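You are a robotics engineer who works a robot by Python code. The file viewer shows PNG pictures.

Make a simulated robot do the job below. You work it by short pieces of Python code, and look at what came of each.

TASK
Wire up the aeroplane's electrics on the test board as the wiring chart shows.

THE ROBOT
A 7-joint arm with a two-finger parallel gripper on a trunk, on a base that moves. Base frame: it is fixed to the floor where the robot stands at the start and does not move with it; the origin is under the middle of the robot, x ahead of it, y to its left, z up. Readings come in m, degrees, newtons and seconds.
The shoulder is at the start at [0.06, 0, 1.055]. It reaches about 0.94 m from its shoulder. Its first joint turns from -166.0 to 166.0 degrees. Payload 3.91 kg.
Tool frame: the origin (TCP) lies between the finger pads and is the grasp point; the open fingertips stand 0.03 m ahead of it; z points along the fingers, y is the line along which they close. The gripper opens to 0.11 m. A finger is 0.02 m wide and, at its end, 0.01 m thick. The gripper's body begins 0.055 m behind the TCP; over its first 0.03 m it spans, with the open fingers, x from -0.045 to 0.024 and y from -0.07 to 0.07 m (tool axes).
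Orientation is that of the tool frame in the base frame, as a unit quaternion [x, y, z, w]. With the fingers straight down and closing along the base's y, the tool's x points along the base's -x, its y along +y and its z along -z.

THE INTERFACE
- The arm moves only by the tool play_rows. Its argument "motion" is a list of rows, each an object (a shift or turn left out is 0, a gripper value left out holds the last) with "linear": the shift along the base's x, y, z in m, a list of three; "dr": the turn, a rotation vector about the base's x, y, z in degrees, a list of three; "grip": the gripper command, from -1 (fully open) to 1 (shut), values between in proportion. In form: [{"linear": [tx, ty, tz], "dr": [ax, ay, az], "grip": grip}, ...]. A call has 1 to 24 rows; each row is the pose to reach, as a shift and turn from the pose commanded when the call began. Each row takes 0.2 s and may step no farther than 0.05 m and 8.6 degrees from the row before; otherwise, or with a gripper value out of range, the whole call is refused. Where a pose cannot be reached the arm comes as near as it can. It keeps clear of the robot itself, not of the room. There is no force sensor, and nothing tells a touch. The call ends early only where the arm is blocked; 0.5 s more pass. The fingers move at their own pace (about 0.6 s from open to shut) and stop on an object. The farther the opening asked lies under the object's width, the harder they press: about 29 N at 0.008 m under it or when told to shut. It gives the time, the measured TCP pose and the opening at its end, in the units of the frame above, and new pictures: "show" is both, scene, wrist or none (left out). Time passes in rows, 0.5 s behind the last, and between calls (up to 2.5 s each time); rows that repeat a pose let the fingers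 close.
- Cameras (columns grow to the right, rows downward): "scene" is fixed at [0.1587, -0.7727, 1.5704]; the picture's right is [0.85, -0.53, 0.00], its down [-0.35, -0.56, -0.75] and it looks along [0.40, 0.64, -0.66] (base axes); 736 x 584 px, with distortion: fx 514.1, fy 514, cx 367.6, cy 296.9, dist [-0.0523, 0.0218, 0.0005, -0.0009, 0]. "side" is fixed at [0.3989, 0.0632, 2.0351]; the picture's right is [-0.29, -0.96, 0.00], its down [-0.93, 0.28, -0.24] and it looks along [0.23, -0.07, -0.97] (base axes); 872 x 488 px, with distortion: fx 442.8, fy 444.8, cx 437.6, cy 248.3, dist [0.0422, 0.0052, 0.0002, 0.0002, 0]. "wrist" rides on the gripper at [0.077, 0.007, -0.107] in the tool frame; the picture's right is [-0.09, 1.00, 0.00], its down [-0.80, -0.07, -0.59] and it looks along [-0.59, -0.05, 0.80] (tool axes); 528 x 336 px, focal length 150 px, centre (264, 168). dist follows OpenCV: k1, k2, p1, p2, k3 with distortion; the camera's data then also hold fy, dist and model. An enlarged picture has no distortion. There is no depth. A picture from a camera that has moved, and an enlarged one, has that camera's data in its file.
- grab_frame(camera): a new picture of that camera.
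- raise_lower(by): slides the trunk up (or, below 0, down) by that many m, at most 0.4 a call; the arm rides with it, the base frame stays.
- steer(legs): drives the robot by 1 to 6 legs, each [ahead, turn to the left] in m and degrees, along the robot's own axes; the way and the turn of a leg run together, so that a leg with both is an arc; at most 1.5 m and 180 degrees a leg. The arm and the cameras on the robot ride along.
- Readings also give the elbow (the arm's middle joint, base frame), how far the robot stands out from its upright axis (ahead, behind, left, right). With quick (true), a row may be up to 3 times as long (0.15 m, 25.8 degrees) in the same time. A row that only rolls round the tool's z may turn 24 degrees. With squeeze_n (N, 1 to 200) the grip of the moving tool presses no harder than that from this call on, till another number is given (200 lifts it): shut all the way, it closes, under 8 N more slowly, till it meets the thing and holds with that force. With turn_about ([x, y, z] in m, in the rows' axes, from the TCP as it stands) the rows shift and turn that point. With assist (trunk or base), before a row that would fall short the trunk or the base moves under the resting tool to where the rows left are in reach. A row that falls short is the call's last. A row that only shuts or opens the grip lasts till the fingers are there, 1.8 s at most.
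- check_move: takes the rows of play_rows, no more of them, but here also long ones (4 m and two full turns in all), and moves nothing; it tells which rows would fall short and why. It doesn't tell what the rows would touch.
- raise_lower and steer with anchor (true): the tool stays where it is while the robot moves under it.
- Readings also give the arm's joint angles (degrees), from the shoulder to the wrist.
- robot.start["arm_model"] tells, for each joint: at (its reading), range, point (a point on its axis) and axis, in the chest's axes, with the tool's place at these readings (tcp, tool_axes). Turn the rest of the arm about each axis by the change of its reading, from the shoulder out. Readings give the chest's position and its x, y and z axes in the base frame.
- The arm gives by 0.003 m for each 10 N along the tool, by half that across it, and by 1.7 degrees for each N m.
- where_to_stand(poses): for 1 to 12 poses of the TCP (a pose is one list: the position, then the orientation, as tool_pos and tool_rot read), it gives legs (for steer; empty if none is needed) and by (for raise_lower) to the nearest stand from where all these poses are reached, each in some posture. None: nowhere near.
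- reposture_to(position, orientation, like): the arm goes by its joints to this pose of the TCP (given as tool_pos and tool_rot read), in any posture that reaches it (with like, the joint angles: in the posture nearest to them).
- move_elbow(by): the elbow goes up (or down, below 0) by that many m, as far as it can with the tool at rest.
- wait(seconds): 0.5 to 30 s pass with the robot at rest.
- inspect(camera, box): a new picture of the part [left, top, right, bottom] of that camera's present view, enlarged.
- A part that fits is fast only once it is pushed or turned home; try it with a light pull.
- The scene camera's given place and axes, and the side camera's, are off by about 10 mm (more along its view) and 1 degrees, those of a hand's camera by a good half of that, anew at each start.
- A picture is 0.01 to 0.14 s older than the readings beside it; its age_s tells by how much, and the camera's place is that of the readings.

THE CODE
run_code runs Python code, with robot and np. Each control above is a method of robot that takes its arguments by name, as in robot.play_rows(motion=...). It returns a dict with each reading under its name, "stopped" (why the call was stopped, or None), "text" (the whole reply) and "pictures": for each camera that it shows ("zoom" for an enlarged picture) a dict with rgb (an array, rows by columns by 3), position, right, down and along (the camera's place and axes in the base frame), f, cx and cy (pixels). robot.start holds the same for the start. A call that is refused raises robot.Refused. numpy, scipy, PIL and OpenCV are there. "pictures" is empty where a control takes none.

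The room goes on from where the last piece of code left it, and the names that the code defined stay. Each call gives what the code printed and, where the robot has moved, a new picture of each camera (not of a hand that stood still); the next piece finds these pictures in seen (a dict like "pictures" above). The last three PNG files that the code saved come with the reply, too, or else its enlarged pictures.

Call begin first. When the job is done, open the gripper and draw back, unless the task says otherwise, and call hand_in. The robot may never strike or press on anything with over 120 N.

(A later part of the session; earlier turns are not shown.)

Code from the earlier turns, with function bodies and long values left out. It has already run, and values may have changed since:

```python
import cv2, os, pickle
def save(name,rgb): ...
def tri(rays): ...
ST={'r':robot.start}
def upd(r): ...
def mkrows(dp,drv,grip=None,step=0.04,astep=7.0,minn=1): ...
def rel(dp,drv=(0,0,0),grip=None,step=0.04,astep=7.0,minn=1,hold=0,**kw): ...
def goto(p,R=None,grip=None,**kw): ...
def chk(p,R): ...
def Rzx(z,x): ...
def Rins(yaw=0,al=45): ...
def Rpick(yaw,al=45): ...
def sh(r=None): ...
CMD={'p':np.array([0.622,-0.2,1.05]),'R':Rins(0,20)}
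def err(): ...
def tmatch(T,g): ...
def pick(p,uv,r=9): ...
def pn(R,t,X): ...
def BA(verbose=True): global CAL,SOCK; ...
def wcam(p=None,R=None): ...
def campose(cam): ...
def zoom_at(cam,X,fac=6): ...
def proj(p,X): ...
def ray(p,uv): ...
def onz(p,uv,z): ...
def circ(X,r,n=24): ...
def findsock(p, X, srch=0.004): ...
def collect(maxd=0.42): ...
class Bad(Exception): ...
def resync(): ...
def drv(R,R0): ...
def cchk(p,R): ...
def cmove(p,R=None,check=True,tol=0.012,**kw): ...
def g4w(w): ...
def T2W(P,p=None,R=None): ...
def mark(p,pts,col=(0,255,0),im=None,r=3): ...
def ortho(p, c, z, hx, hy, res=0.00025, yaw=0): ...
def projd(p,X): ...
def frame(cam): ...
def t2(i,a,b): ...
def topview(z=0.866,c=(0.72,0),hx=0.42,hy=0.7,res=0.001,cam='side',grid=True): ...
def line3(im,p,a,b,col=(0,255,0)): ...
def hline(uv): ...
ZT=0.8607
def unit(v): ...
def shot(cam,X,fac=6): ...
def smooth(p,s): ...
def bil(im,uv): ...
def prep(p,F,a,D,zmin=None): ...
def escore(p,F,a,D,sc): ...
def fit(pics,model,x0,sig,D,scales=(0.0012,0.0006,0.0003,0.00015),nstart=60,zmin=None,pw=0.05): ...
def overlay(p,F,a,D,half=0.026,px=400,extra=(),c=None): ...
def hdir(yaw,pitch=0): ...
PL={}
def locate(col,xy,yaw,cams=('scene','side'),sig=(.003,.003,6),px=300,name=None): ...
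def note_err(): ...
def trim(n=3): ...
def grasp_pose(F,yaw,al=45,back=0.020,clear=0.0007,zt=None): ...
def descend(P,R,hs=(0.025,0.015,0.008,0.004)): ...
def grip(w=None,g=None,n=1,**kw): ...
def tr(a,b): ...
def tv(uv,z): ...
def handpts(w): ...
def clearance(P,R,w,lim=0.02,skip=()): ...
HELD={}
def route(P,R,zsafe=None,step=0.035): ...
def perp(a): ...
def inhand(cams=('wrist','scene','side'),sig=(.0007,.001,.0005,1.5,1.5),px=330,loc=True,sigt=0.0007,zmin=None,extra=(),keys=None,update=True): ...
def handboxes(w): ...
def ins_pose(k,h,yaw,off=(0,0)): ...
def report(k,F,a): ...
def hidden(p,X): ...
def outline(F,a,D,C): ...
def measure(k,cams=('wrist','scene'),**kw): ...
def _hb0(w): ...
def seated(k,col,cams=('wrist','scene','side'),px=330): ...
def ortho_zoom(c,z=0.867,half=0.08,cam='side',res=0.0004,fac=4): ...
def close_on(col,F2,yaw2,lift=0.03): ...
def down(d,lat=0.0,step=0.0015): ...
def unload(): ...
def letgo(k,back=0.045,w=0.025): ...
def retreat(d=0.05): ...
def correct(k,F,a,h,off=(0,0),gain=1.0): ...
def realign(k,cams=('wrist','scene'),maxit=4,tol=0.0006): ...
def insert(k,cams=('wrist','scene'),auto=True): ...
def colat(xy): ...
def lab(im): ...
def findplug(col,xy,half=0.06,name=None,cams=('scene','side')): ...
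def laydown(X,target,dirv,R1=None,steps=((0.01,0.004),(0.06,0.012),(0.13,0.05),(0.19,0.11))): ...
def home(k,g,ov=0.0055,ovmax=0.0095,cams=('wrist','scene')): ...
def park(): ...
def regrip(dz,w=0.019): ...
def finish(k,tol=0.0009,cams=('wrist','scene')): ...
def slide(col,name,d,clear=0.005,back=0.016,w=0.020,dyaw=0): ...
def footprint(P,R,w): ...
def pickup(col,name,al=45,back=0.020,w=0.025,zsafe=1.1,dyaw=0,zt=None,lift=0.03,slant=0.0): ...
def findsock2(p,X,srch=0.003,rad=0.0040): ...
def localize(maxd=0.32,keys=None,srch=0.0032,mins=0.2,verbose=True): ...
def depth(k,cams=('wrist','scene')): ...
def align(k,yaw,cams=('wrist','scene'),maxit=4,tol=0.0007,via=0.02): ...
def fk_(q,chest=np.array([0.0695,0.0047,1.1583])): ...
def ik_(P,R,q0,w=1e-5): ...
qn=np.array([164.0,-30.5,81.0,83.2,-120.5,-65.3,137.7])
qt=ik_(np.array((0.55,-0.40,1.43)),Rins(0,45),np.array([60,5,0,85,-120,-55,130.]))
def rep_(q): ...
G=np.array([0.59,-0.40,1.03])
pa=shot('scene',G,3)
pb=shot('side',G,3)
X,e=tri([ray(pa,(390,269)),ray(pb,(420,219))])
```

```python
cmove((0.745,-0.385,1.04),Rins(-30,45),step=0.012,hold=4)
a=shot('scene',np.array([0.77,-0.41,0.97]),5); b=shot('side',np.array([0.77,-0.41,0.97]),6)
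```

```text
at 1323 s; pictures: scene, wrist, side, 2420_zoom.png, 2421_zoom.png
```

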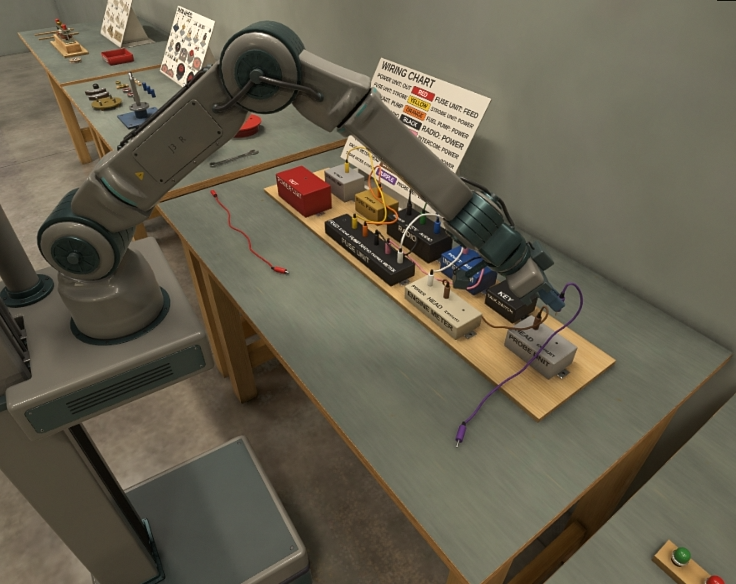

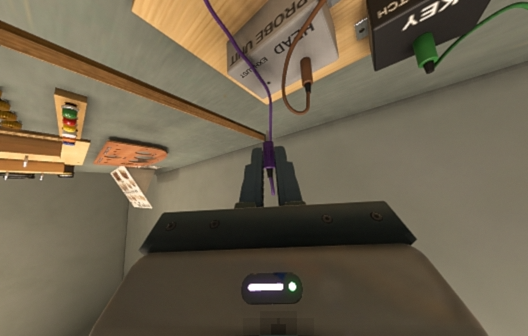

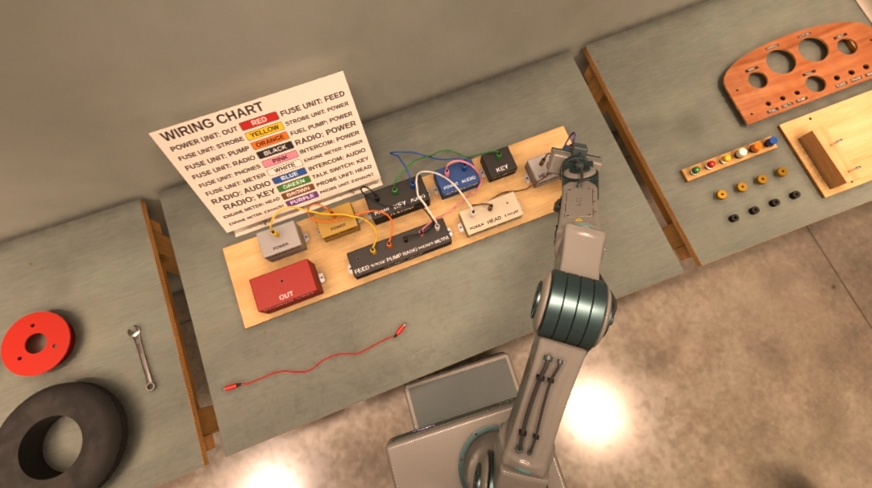

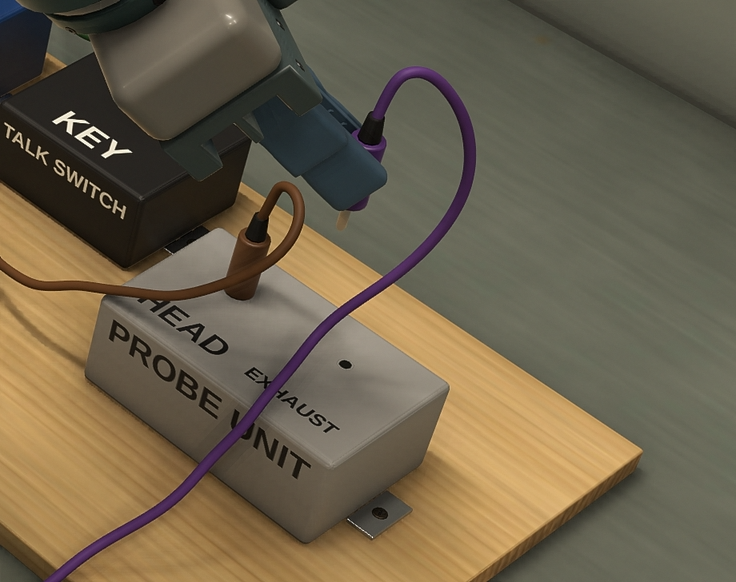

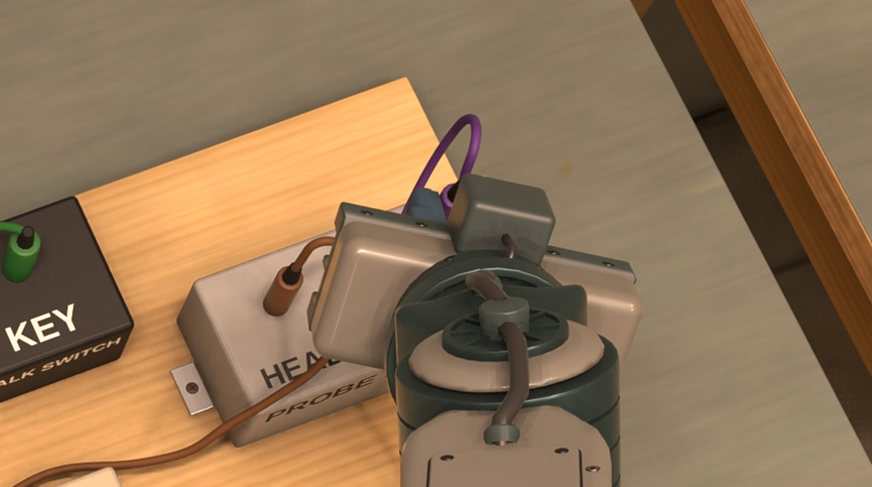

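```python
R=Rins(-15,45)
print(clearance(np.array((0.765,-0.465,0.975)),R,0.0106),clearance(np.array((0.762,-0.40,0.975)),R,0.0106))
cmove((0.765,-0.465,1.04),R,step=0.012)
cmove((0.765,-0.465,0.975),R,step=0.01,hold=2)
a=shot('scene',np.array([0.77,-0.43,0.93]),5)
cmove((0.762,-0.40,0.975),R,step=0.008,hold=3)
a=shot('scene',np.array([0.77,-0.42,0.93]),5); b=shot('wrist',SOCK['probe_ex'],3)
```

```text
{} {}
at 1329 s; pictures: scene, wrist, side, 2427_zoom.png, 2430_zoom.png, 2431_zoom.png
```

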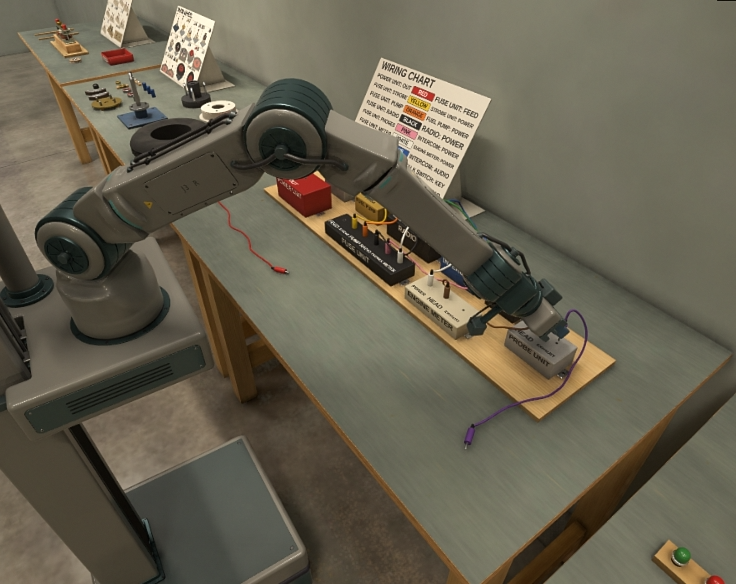

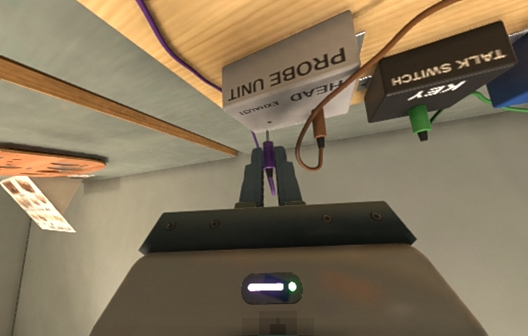

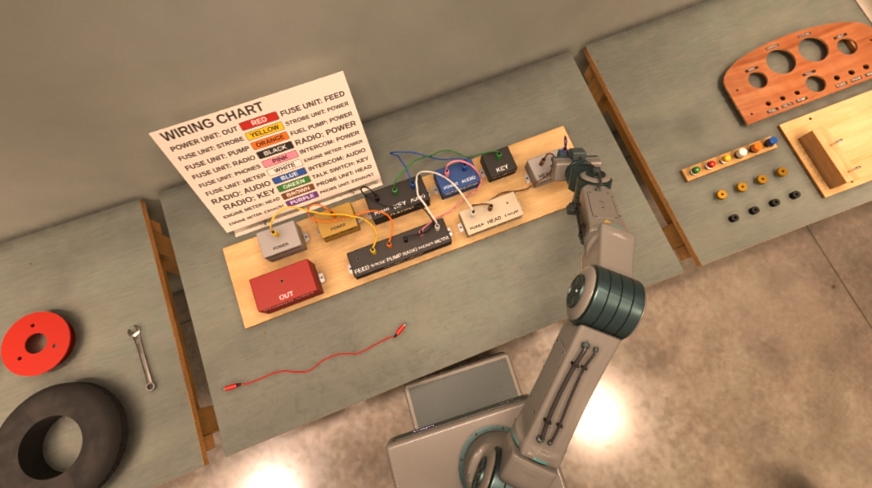

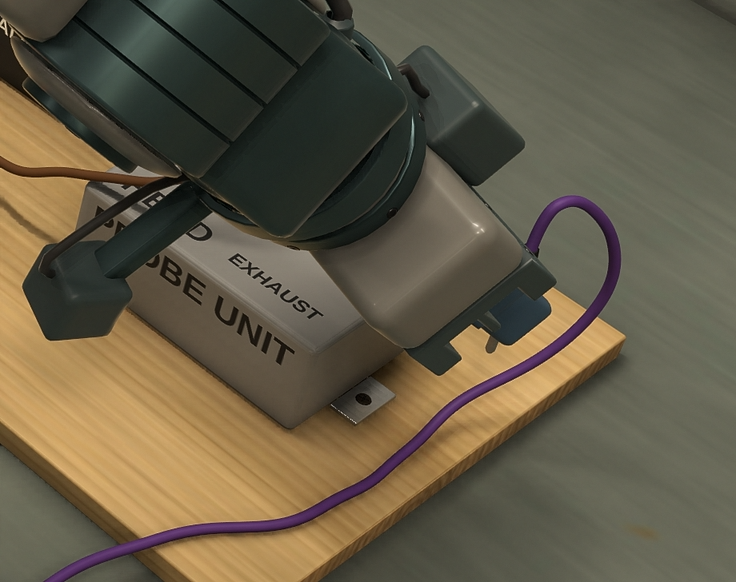

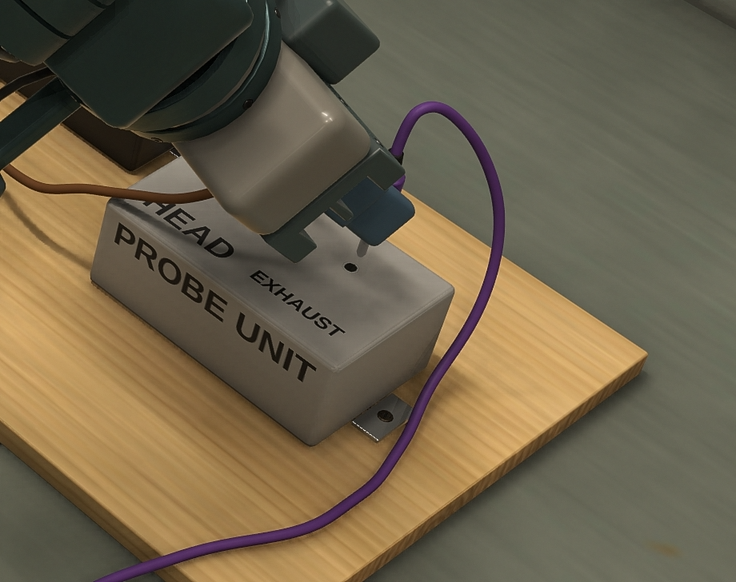

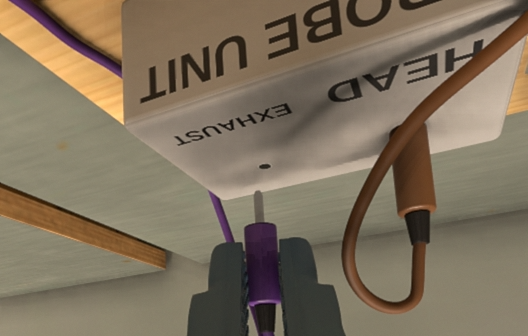

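```python
k='probe_ex'; o=align(k,-15,tol=0.0005,via=0.011)
```

```text
clear {'finger/probe': 7.0, 'finger/plug probe_head': 8.0}
loc 1 [0.1 0.2 0. ] res 0.0 | inhand d(mm,deg) [-0.25 -0.02 -0.2 ] [-0.57  0.9 ] score 6.9
tip-socket mm [1.79 0.25 9.36] tilt deg [0.49 0.65]
loc 1 [0.4 0.8 0.5] res 0.1 | inhand d(mm,deg) [-0.31 -0.04 -0.03] [-0.17  0.33] score 6.0
tip-socket mm [ 1.83 -0.13 -0.47] tilt deg [-0.47 -0.33]
loc 1 [-0.2 -0.6 -0.2] res 0.0 | inhand d(mm,deg) [-0.01 -0.15 -0.07] [-0.04  0.4 ] score 6.7
tip-socket mm [-1.66  0.97  3.13] tilt deg [-0.28  0.41]
loc 1 [ 0.2 -0.1  0.6] res 0.0 | inhand d(mm,deg) [-0.55  0.06  0.1 ] [-0.65 -0.1 ] score 6.7
tip-socket mm [0.56 0.12 2.26] tilt deg [ 0.65 -0.55]
at 1336 s; pictures: scene, wrist, side, 2449_zoom.png, 2450_zoom.png, 2451_zoom.png
```

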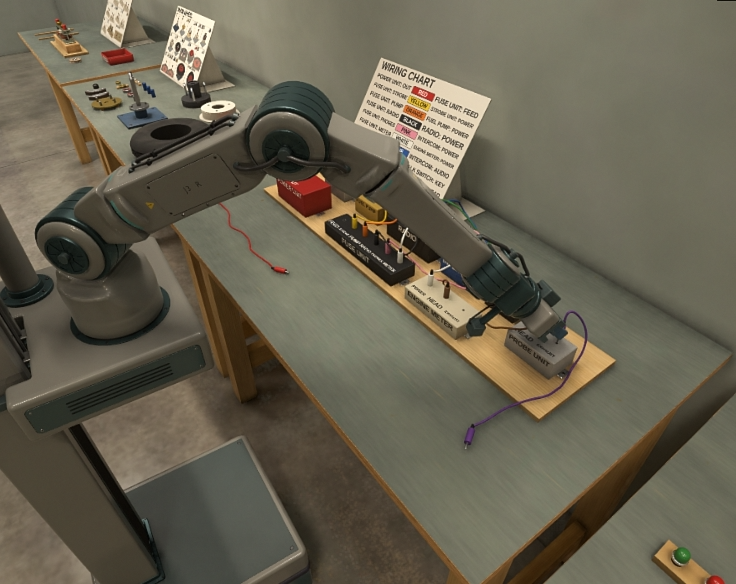

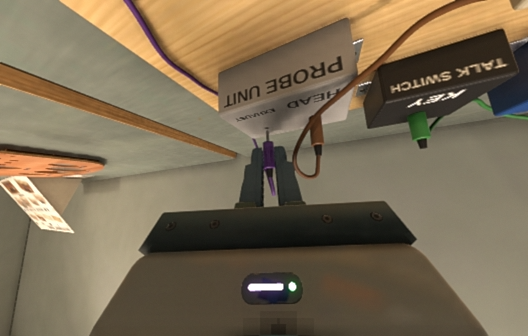

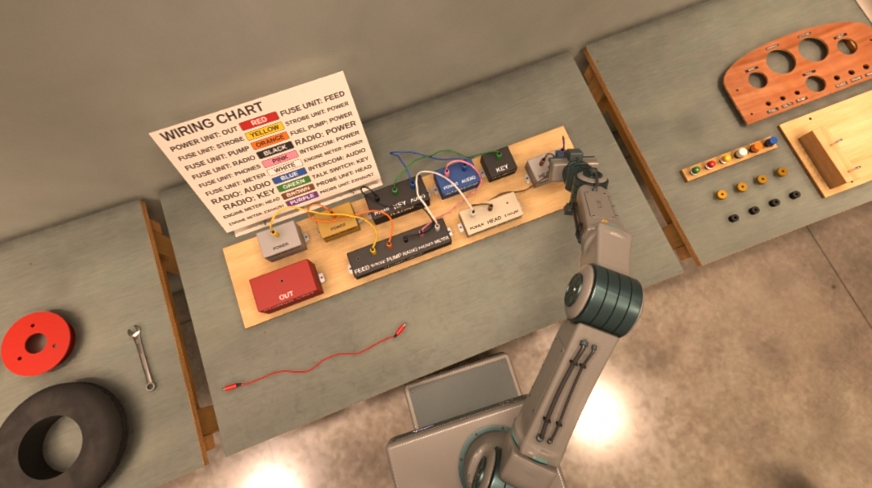

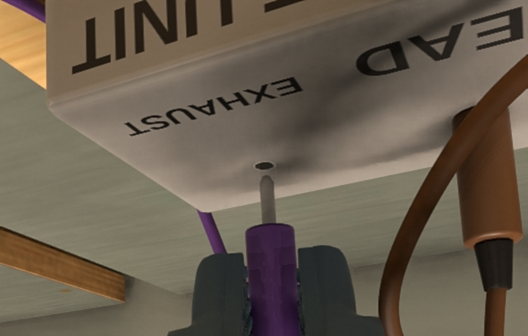

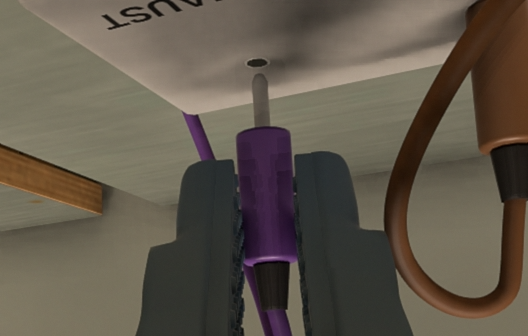

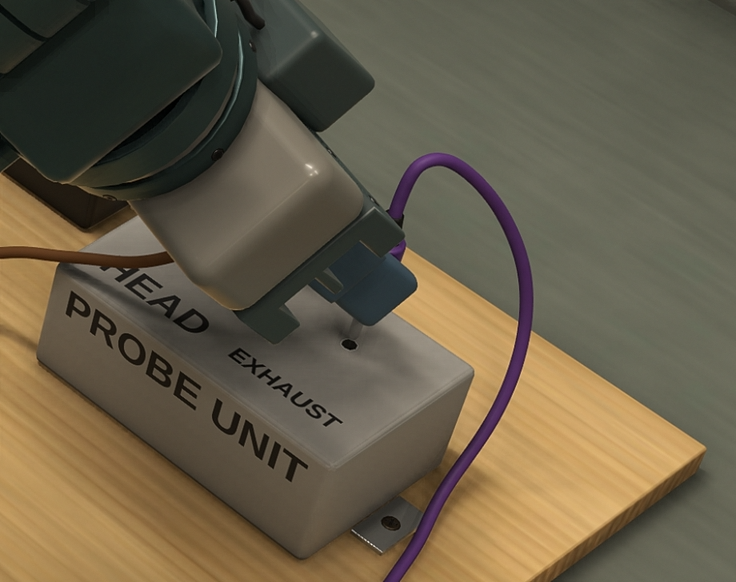

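```python
g=finish(k,tol=0.0008)
```

```text
loc 1 [0.2 0.2 0.5] res 0.0 | inhand d(mm,deg) [-0.14  0.09 -0.08] [-0.12  0.21] score 6.1
  shoulder above face mm 9.62 lateral [ 0.4 -0. ] err [ 1.4  1.  -0.4]
  entered mm 4.4 of 6.0
loc 1 [ 0.1 -0.8  1.2] res 0.1 | inhand d(mm,deg) [-0.13  0.09  0.01] [-0.09  0.16] score 4.9
  shoulder above face mm 1.05 lateral [ 0.3 -0.7] err [0.  1.7 5.7]
loc NONE
inhand d(mm,deg) [-0.09  0.24  0.03] [-0.07  0.17] score 3.9
  (reading -0.38 scene only -0.38 )  shoulder above face mm -0.38 lateral [0.3 0.1] err [-0.4  1.8  7.6]
SEATED probe_ex purple shoulder above face mm -0.89 xy [-0.34 -0.54] tilt [-0.1  0.1] score 13.2
at 1348 s; pictures: scene, wrist, side, a.png
```

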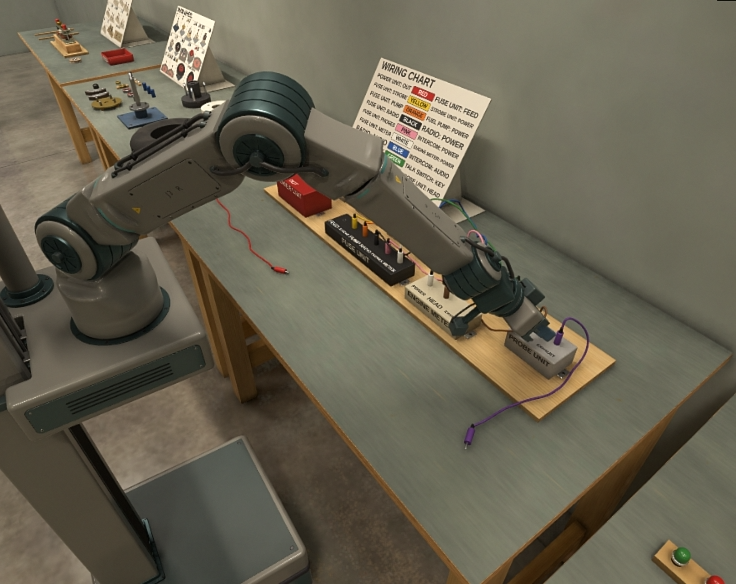

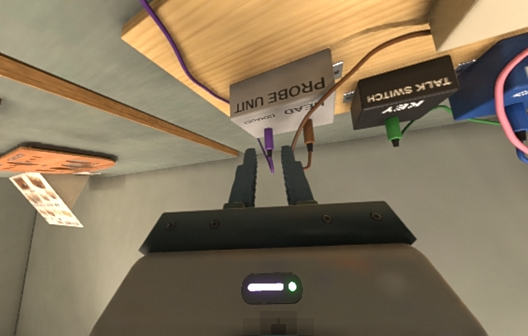

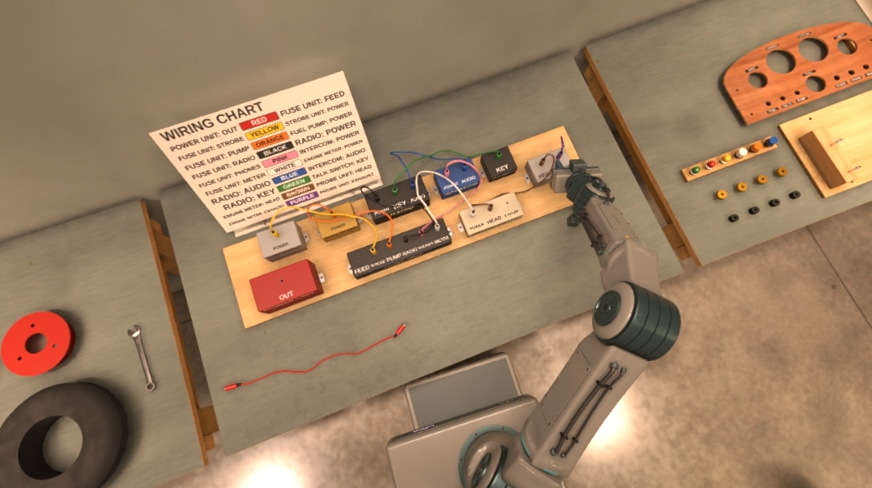

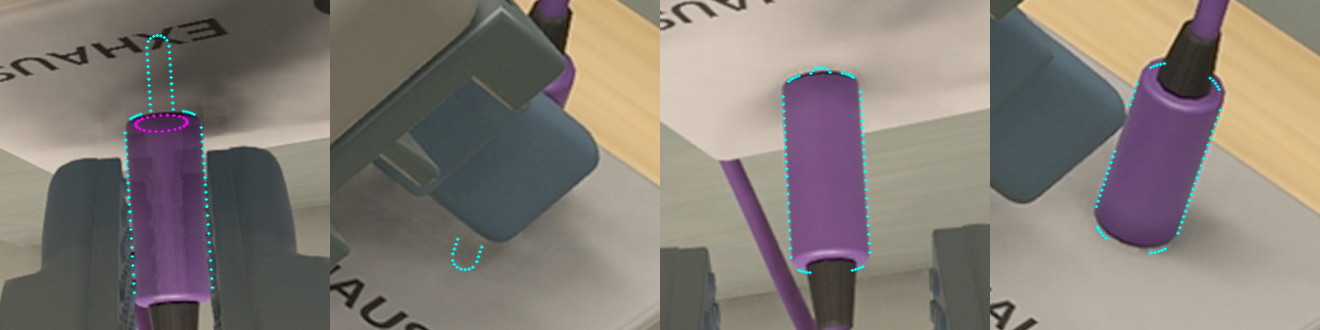

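```python
retreat(0.05); park()
seated('probe_ex','purple',cams=('scene','side'))
seated('probe_head','brown',cams=('scene','side'))
a=shot('scene',(SOCK['probe_ex']+SOCK['probe_head'])/2+np.array([0,0,0.01]),6)
findplug('purple',(0.54,-0.465),name='pu2')
save('a.png',cv2.resize(a['rgb'][150:430,200:550],None,fx=3,fy=3,interpolation=cv2.INTER_CUBIC))
```

```text
parked [58.3, 6.7, 1.5, 100.6, 3.0, 68.7, -37.9]
SEATED probe_ex purple shoulder above face mm -0.66 xy [ 0.18 -0.01] tilt [-1.2  0.1] score 16.8
SEATED probe_head brown shoulder above face mm -0.53 xy [0.04 0.09] tilt [-0.6 -0.4] score 15.8
purple [ 0.5373 -0.4553  0.8667] -144.2 12.7
at 1357 s; pictures: scene, wrist, side, a.png
```

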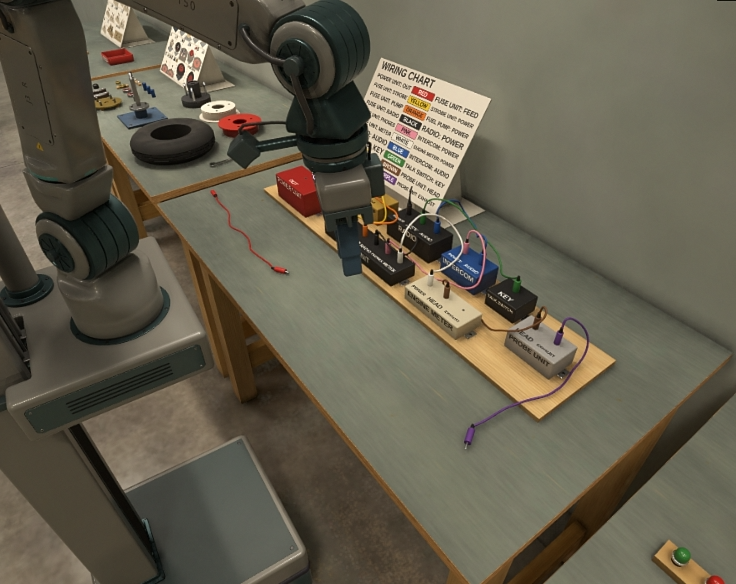

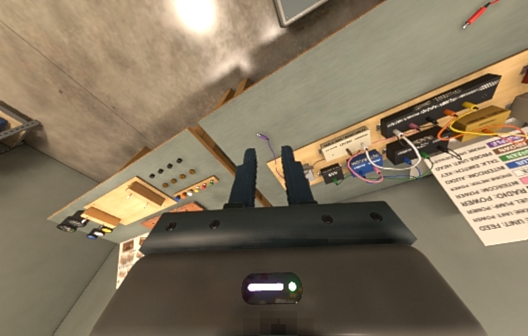

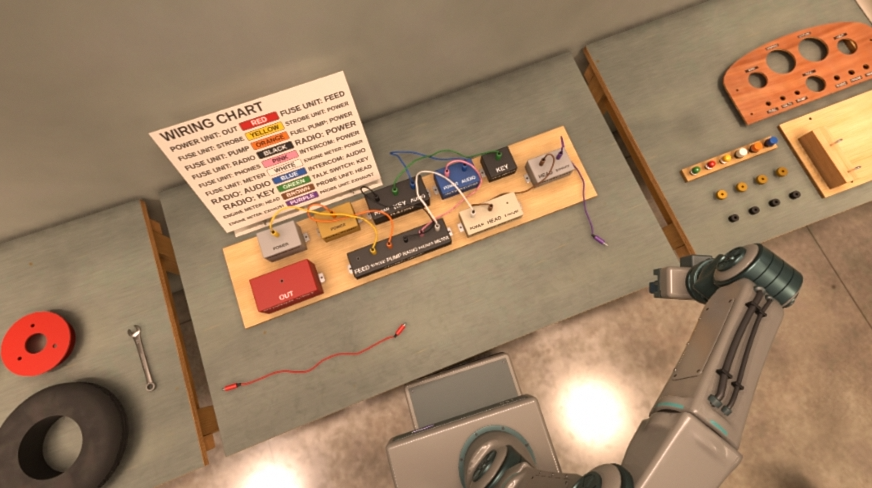

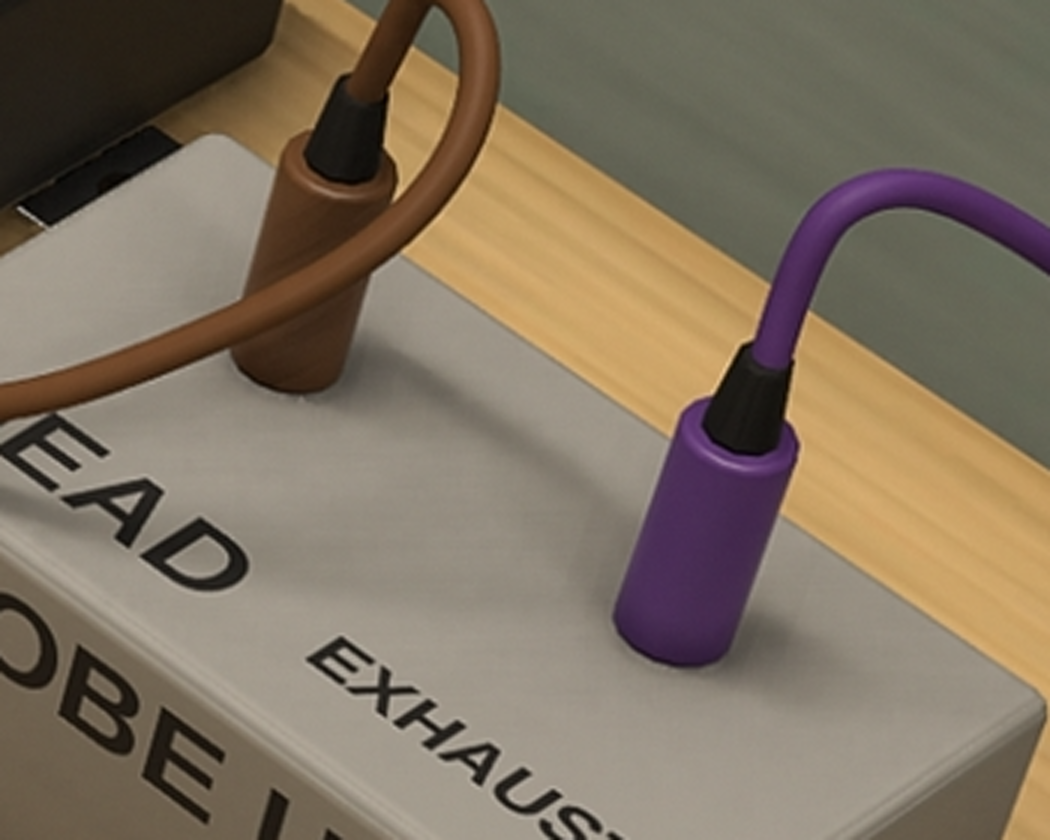

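```python
F,yaw=PL['pu2']
gp=grasp_pose(F,yaw); print(gp[0])
P,R=gp[0],gp[1]
print(clearance(P,R,0.024))
q=ik_(P,R,np.array([40,50,0,70,0,60,-90.]));print(q.round(0)); print([p.round(3) for p in fk_(q)[2]])
q=ik_(P,R,np.array([40,50,0,70,0,60,90.]));print(q.round(0))
```

```text
[ 0.565  -0.4353  0.8897]
{'finger/table': 0.7}
[ 21.  74. -25.  61. -19.  67. -57.]
[array([0.13 , 0.005, 0.998]), array([0.13 , 0.005, 1.158]), array([ 0.232, -0.034,  1.189]), array([ 0.474, -0.143,  1.229]), array([ 0.56 , -0.211,  1.184]), array([ 0.682, -0.35 ,  1.035]), array([ 0.642, -0.379,  0.985])]
[ 34.  72.   3.  61. -46.  75. -45.]
at 1357 s; pictures: none, as the robot has not moved
```

```python
pickup('purple','pu2',w=0.024,back=0.020,zsafe=1.12)
print(ST['r']['joint angles'])
```

```text
clear {'finger/table': 0.7}
purple [ 0.537  -0.4543  0.8667] -144.2 6.0
wrist-fixed [-0.3  1.   0. ]
(array([ 0. ,  0.1, -0.6]), array([-0.06,  0.01,  0.27]))
purple [ 0.5382 -0.4547  0.8667] -144.2 5.8
along shift -1.0
width 0.0106 (array([0.3, 0.6, 0.8]), array([-0.06,  0.01,  0.27]))
loc NONE
inhand d(mm,deg) [-0.32 -0.83  1.39] [0.08 0.26] score 6.4
[33.9, 68.1, 2.1, 62.7, -45.1, 75.2, -46.3]
at 1371 s; pictures: scene, wrist, side, 2504_zoom.png, 2509_zoom.png, 2510_zoom.png
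```

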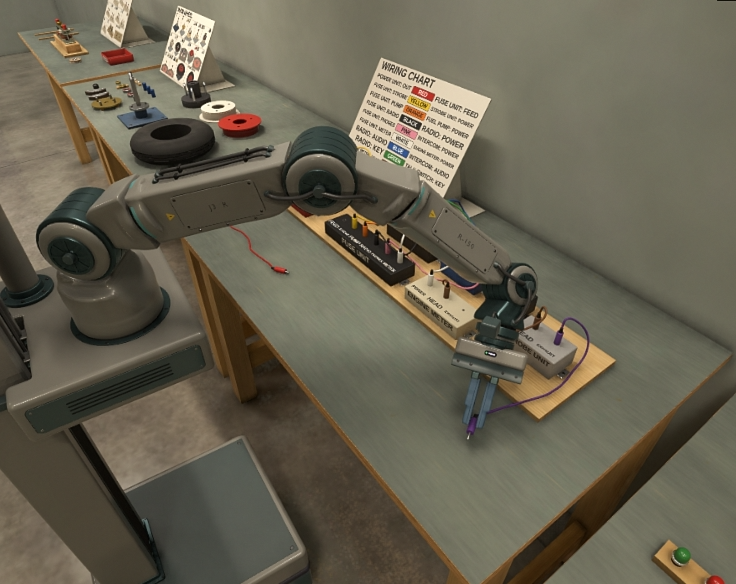

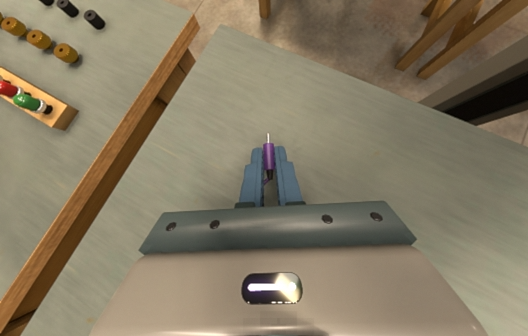

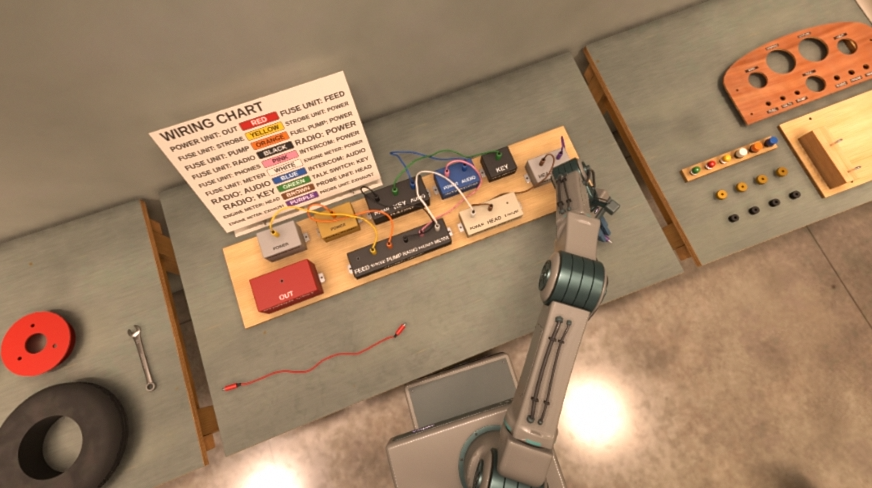

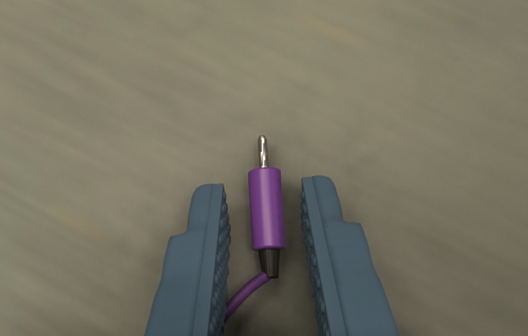

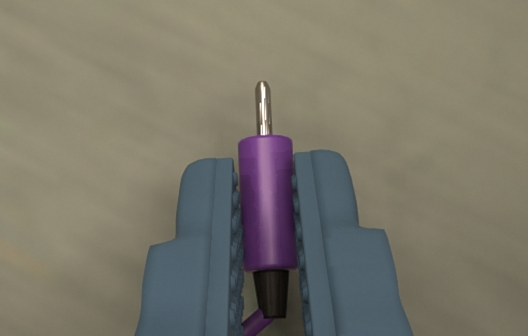

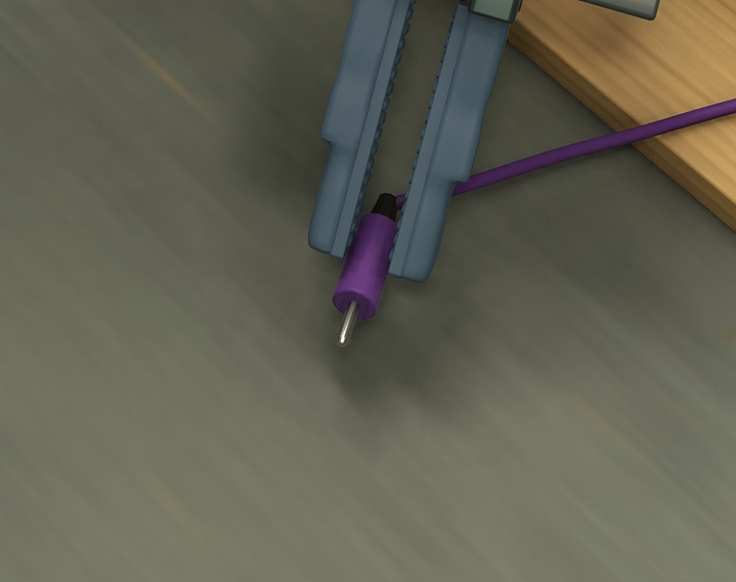

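```python
cmove((0.61,-0.43,1.05),Rpick(-160,60),step=0.02)
cmove((0.66,-0.36,1.13),Rins(0,20),step=0.02)
cmove((0.72,-0.26,1.12),Rins(-12,45),step=0.015,hold=3)
print(ST['r']['joint angles'])
a=shot('scene',np.array([0.75,-0.33,0.98]),4)
```

```text
[45.5, 31.5, 23.7, 102.4, 3.1, 4.6, -20.7]
at 1377 s; pictures: scene, wrist, side, 2518_zoom.png
```

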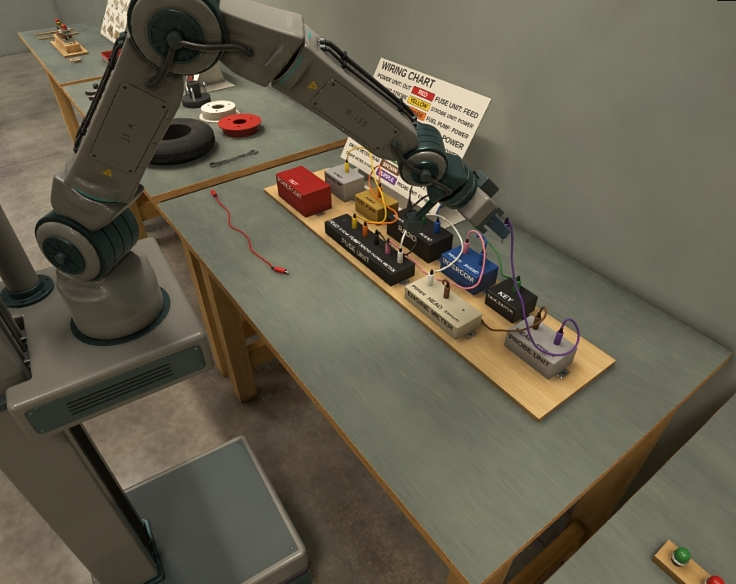

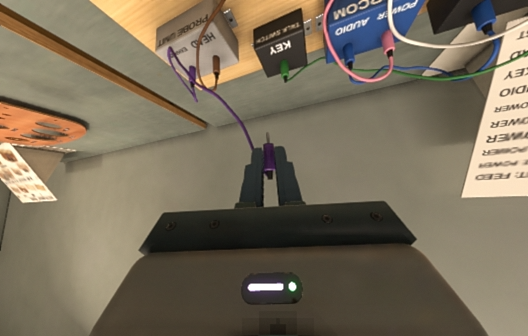

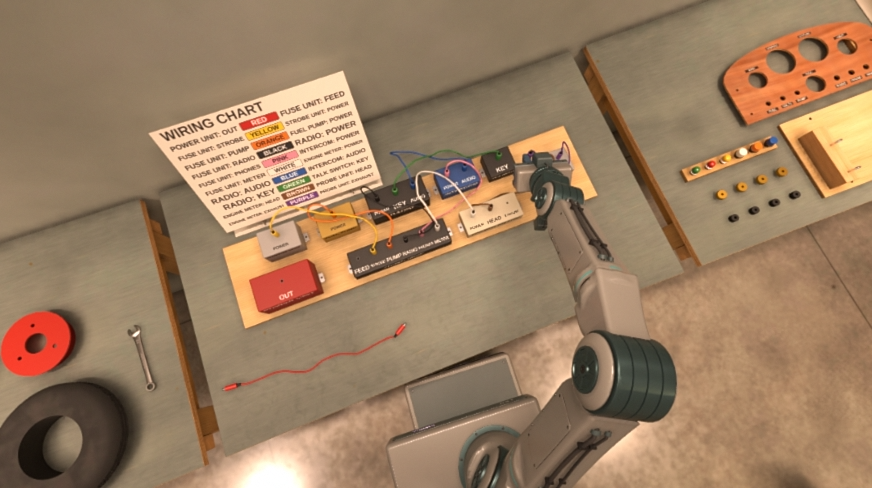

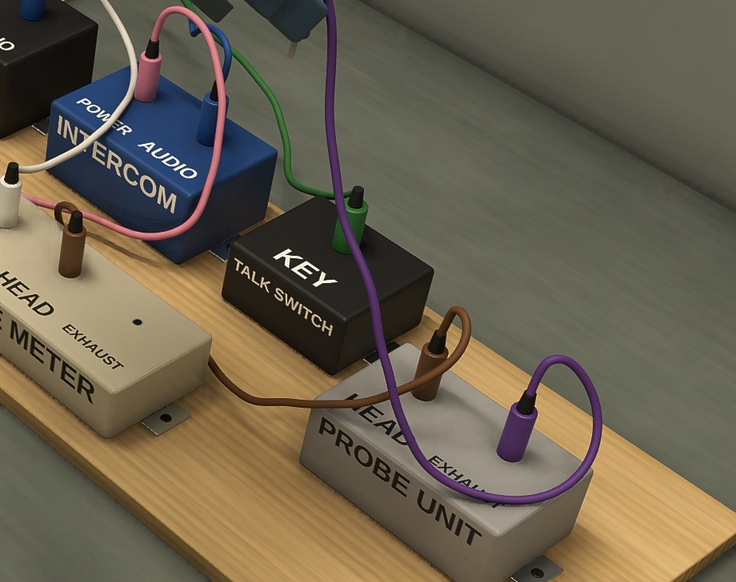

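```python
cmove((0.705,-0.265,1.03),Rins(-12,45),step=0.012)
cmove((0.688,-0.235,0.985),Rins(-12,45),step=0.01)
k='em_ex'; o=align(k,-12,tol=0.0005)
```

```text
clear {'finger/em': 4.9, 'finger/plug em_head': 10.1}
loc 1 [ 0.3 -0.5  0.9] res 0.1 | inhand d(mm,deg) [-0.64  0.03 -0.75] [ 0.68 -0.91] score 7.0
tip-socket mm [-1.06 -0.78  9.86] tilt deg [-0.69 -0.59]
loc 1 [-0.  -0.1  0. ] res 0.0 | inhand d(mm,deg) [-0.1  -0.17 -1.44] [1.25 0.51] score 5.8
tip-socket mm [ 0.21 -0.76  2.76] tilt deg [-0.96  0.93]
loc 1 [-0.2  0.  -0.6] res 0.0 | inhand d(mm,deg) [ 0.05  0.01 -1.46] [0.12 0.55] score 5.7
tip-socket mm [1.47 0.17 0.98] tilt deg [ 1.55 -0.19]
loc 1 [0.1 0.2 0. ] res 0.0 | inhand d(mm,deg) [ 0.08 -0.23 -1.45] [0.22 0.57] score 5.7
tip-socket mm [-0.27 -0.14  3.43] tilt deg [-0.17  0.03]
at 1388 s; pictures: scene, wrist, side, 2540_zoom.png, 2541_zoom.png, 2542_zoom.png
```

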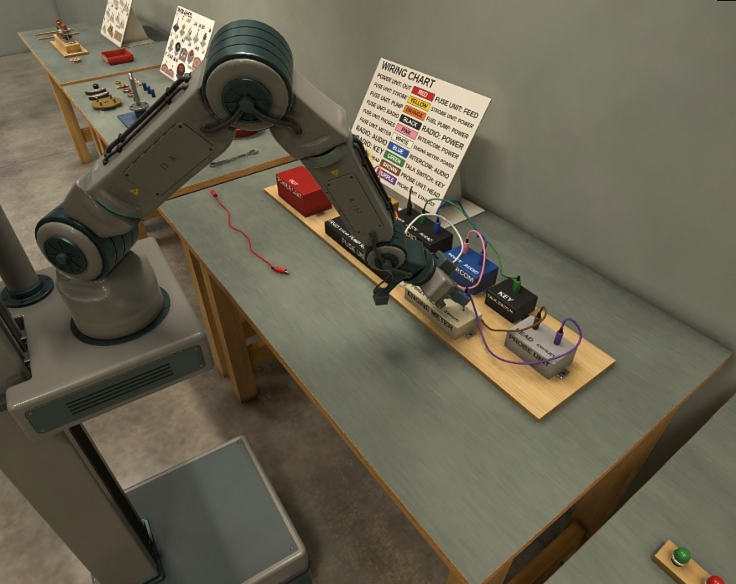

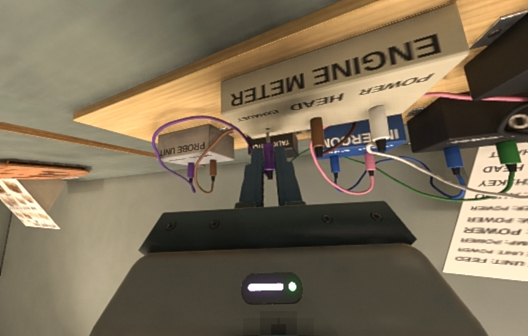

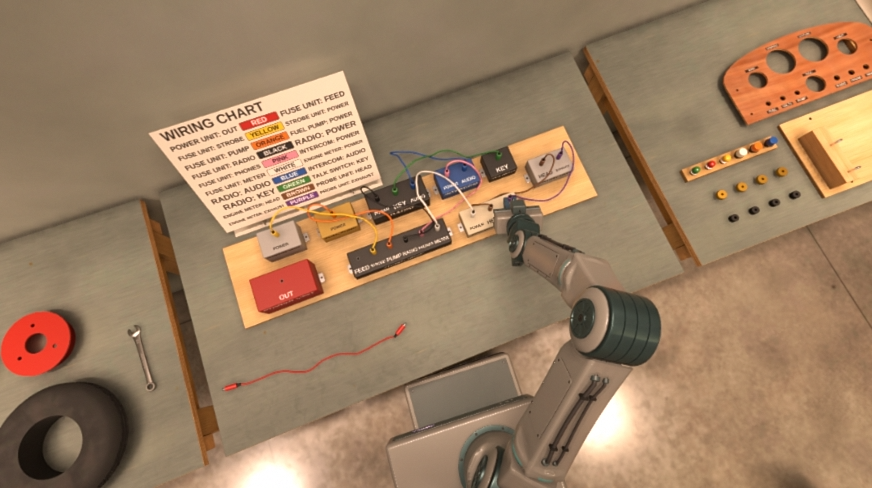

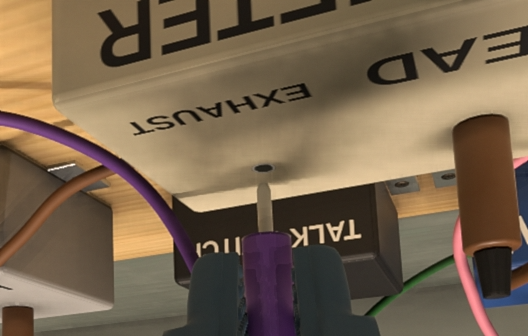

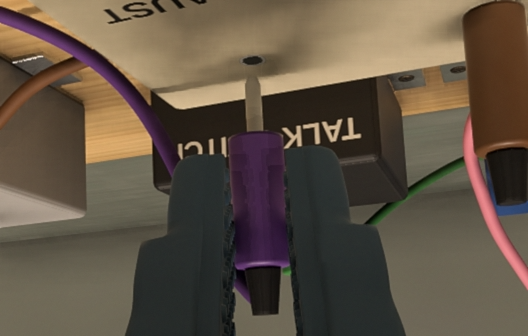

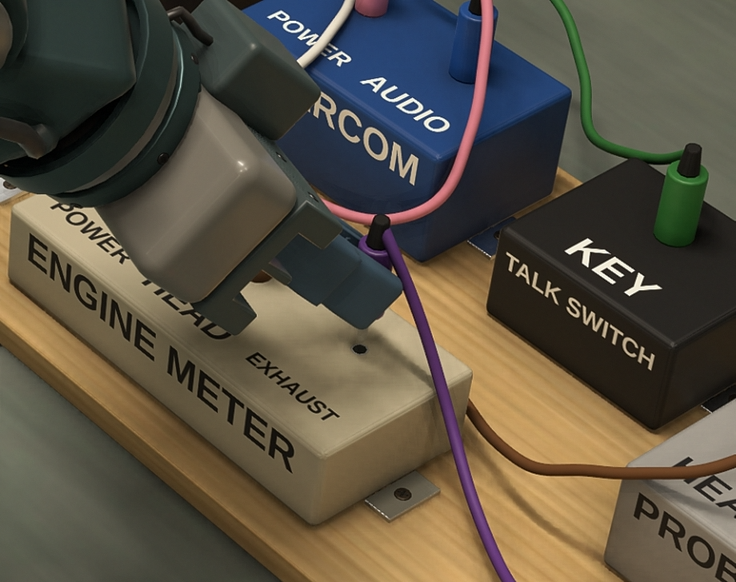

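```python
g=finish(k,tol=0.0008)
```

```text
loc 1 [ 0.1 -1.   0.8] res 0.1 | inhand d(mm,deg) [-0.06  0.35 -0.04] [-0.04  0.11] score 6.1
  shoulder above face mm 9.06 lateral [-0.4  0.1] err [0.1 1.  0.6]
  entered mm 4.9 of 6.0
loc NONE
inhand d(mm,deg) [-0.31 -0.96  0.01] [0.21 0.15] score 4.4
  (reading 0.57 scene only 0.16 )  shoulder above face mm 0.16 lateral [-0.7 -1.1] err [-2.1 -0.7  6.2]
loc NONE
inhand d(mm,deg) [-0.24 -0.85 -0.01] [0.07 0.14] score 4.3
  (reading 0.42 scene only 0.18 )  shoulder above face mm 0.18 lateral [-0.5 -1.1] err [-2.6 -0.5  8. ]
loc NONE
inhand d(mm,deg) [-0.11 -0.65  0.01] [-0.05  0.07] score 4.3
  (reading -0.78 scene only -0.19 )  shoulder above face mm -0.19 lateral [-0.5 -0.1] err [-3.   0.6  9. ]
SEATED em_ex purple shoulder above face mm -0.99 xy [0.62 0.6 ] tilt [-1.5 -0.2] score 14.7
at 1399 s; pictures: scene, wrist, side, a.png
```

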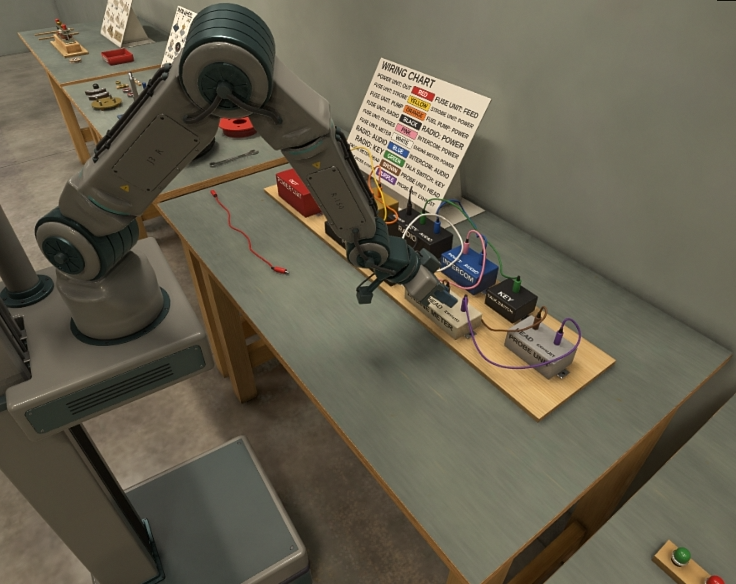

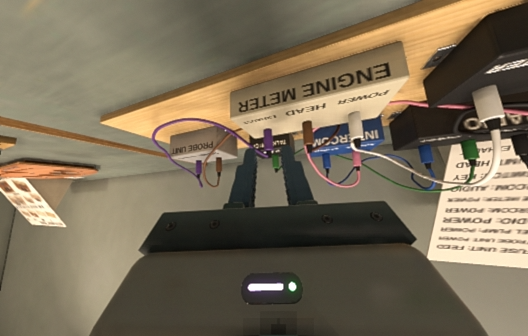

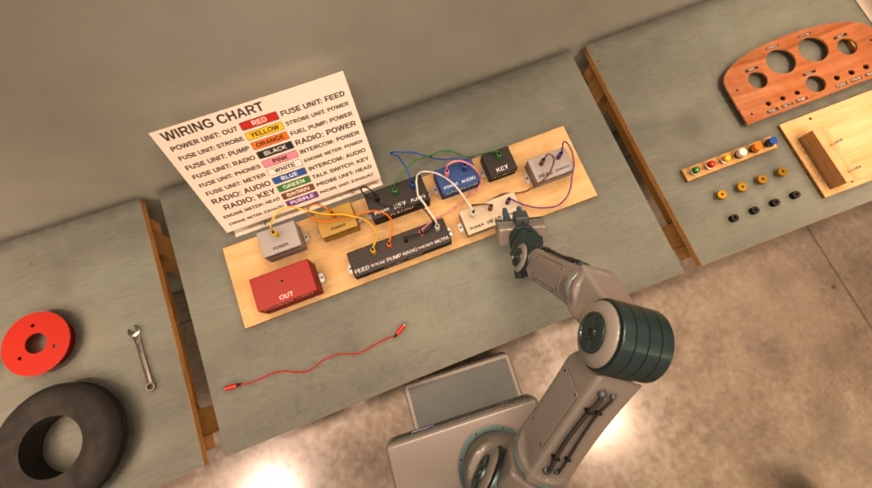

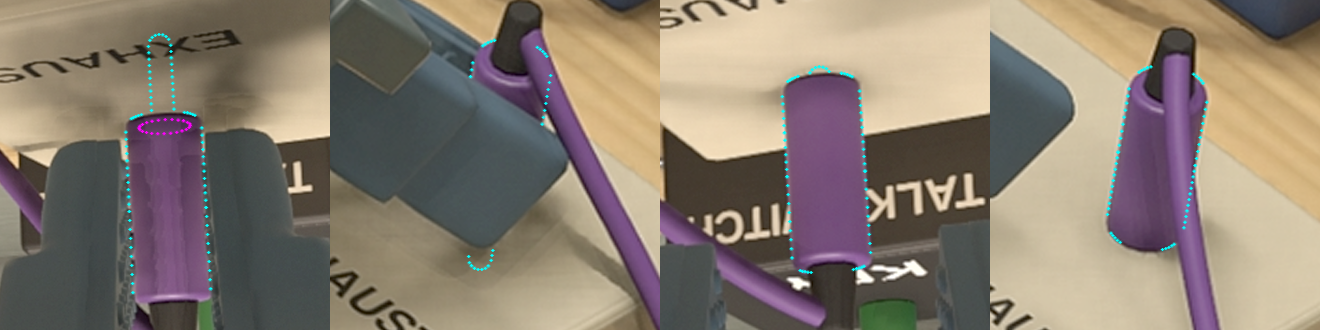

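```python
retreat(0.05); park()
for kk,c in (('em_ex','purple'),('em_head','brown'),('em_power','white')): seated(kk,c,cams=('scene','side'))
a=shot('scene',SOCK['em_head']+np.array([0,0,0.01]),6)
findplug('red',(0.462,0.572),name='r1')
findplug('red',(0.475,0.13),name='r2')
b=shot('side',np.array([0.52,0.35,ZT]),3)
save('a.png',cv2.resize(a['rgb'][130:450,170:570],None,fx=2.5,fy=2.5,interpolation=cv2.INTER_CUBIC)); save('b.png',b['rgb'])
```

```text
parked [59.8, 6.8, 3.1, 100.6, 2.9, 68.8, -37.7]
SEATED em_ex purple shoulder above face mm -0.51 xy [ 0.03 -0.04] tilt [-1.1  0.2] score 15.8
SEATED em_head brown shoulder above face mm -0.61 xy [-0.04  0.05] tilt [-0.7  0.3] score 15.9
SEATED em_power white shoulder above face mm -0.75 xy [ 0.03 -0.02] tilt [-1.8  0.5] score 6.4
red [0.4627 0.5844 0.8667] 88.6 20.0
red [0.4813 0.1212 0.8667] -55.5 20.1
at 1406 s; pictures: scene, wrist, side, a.png, b.png
```

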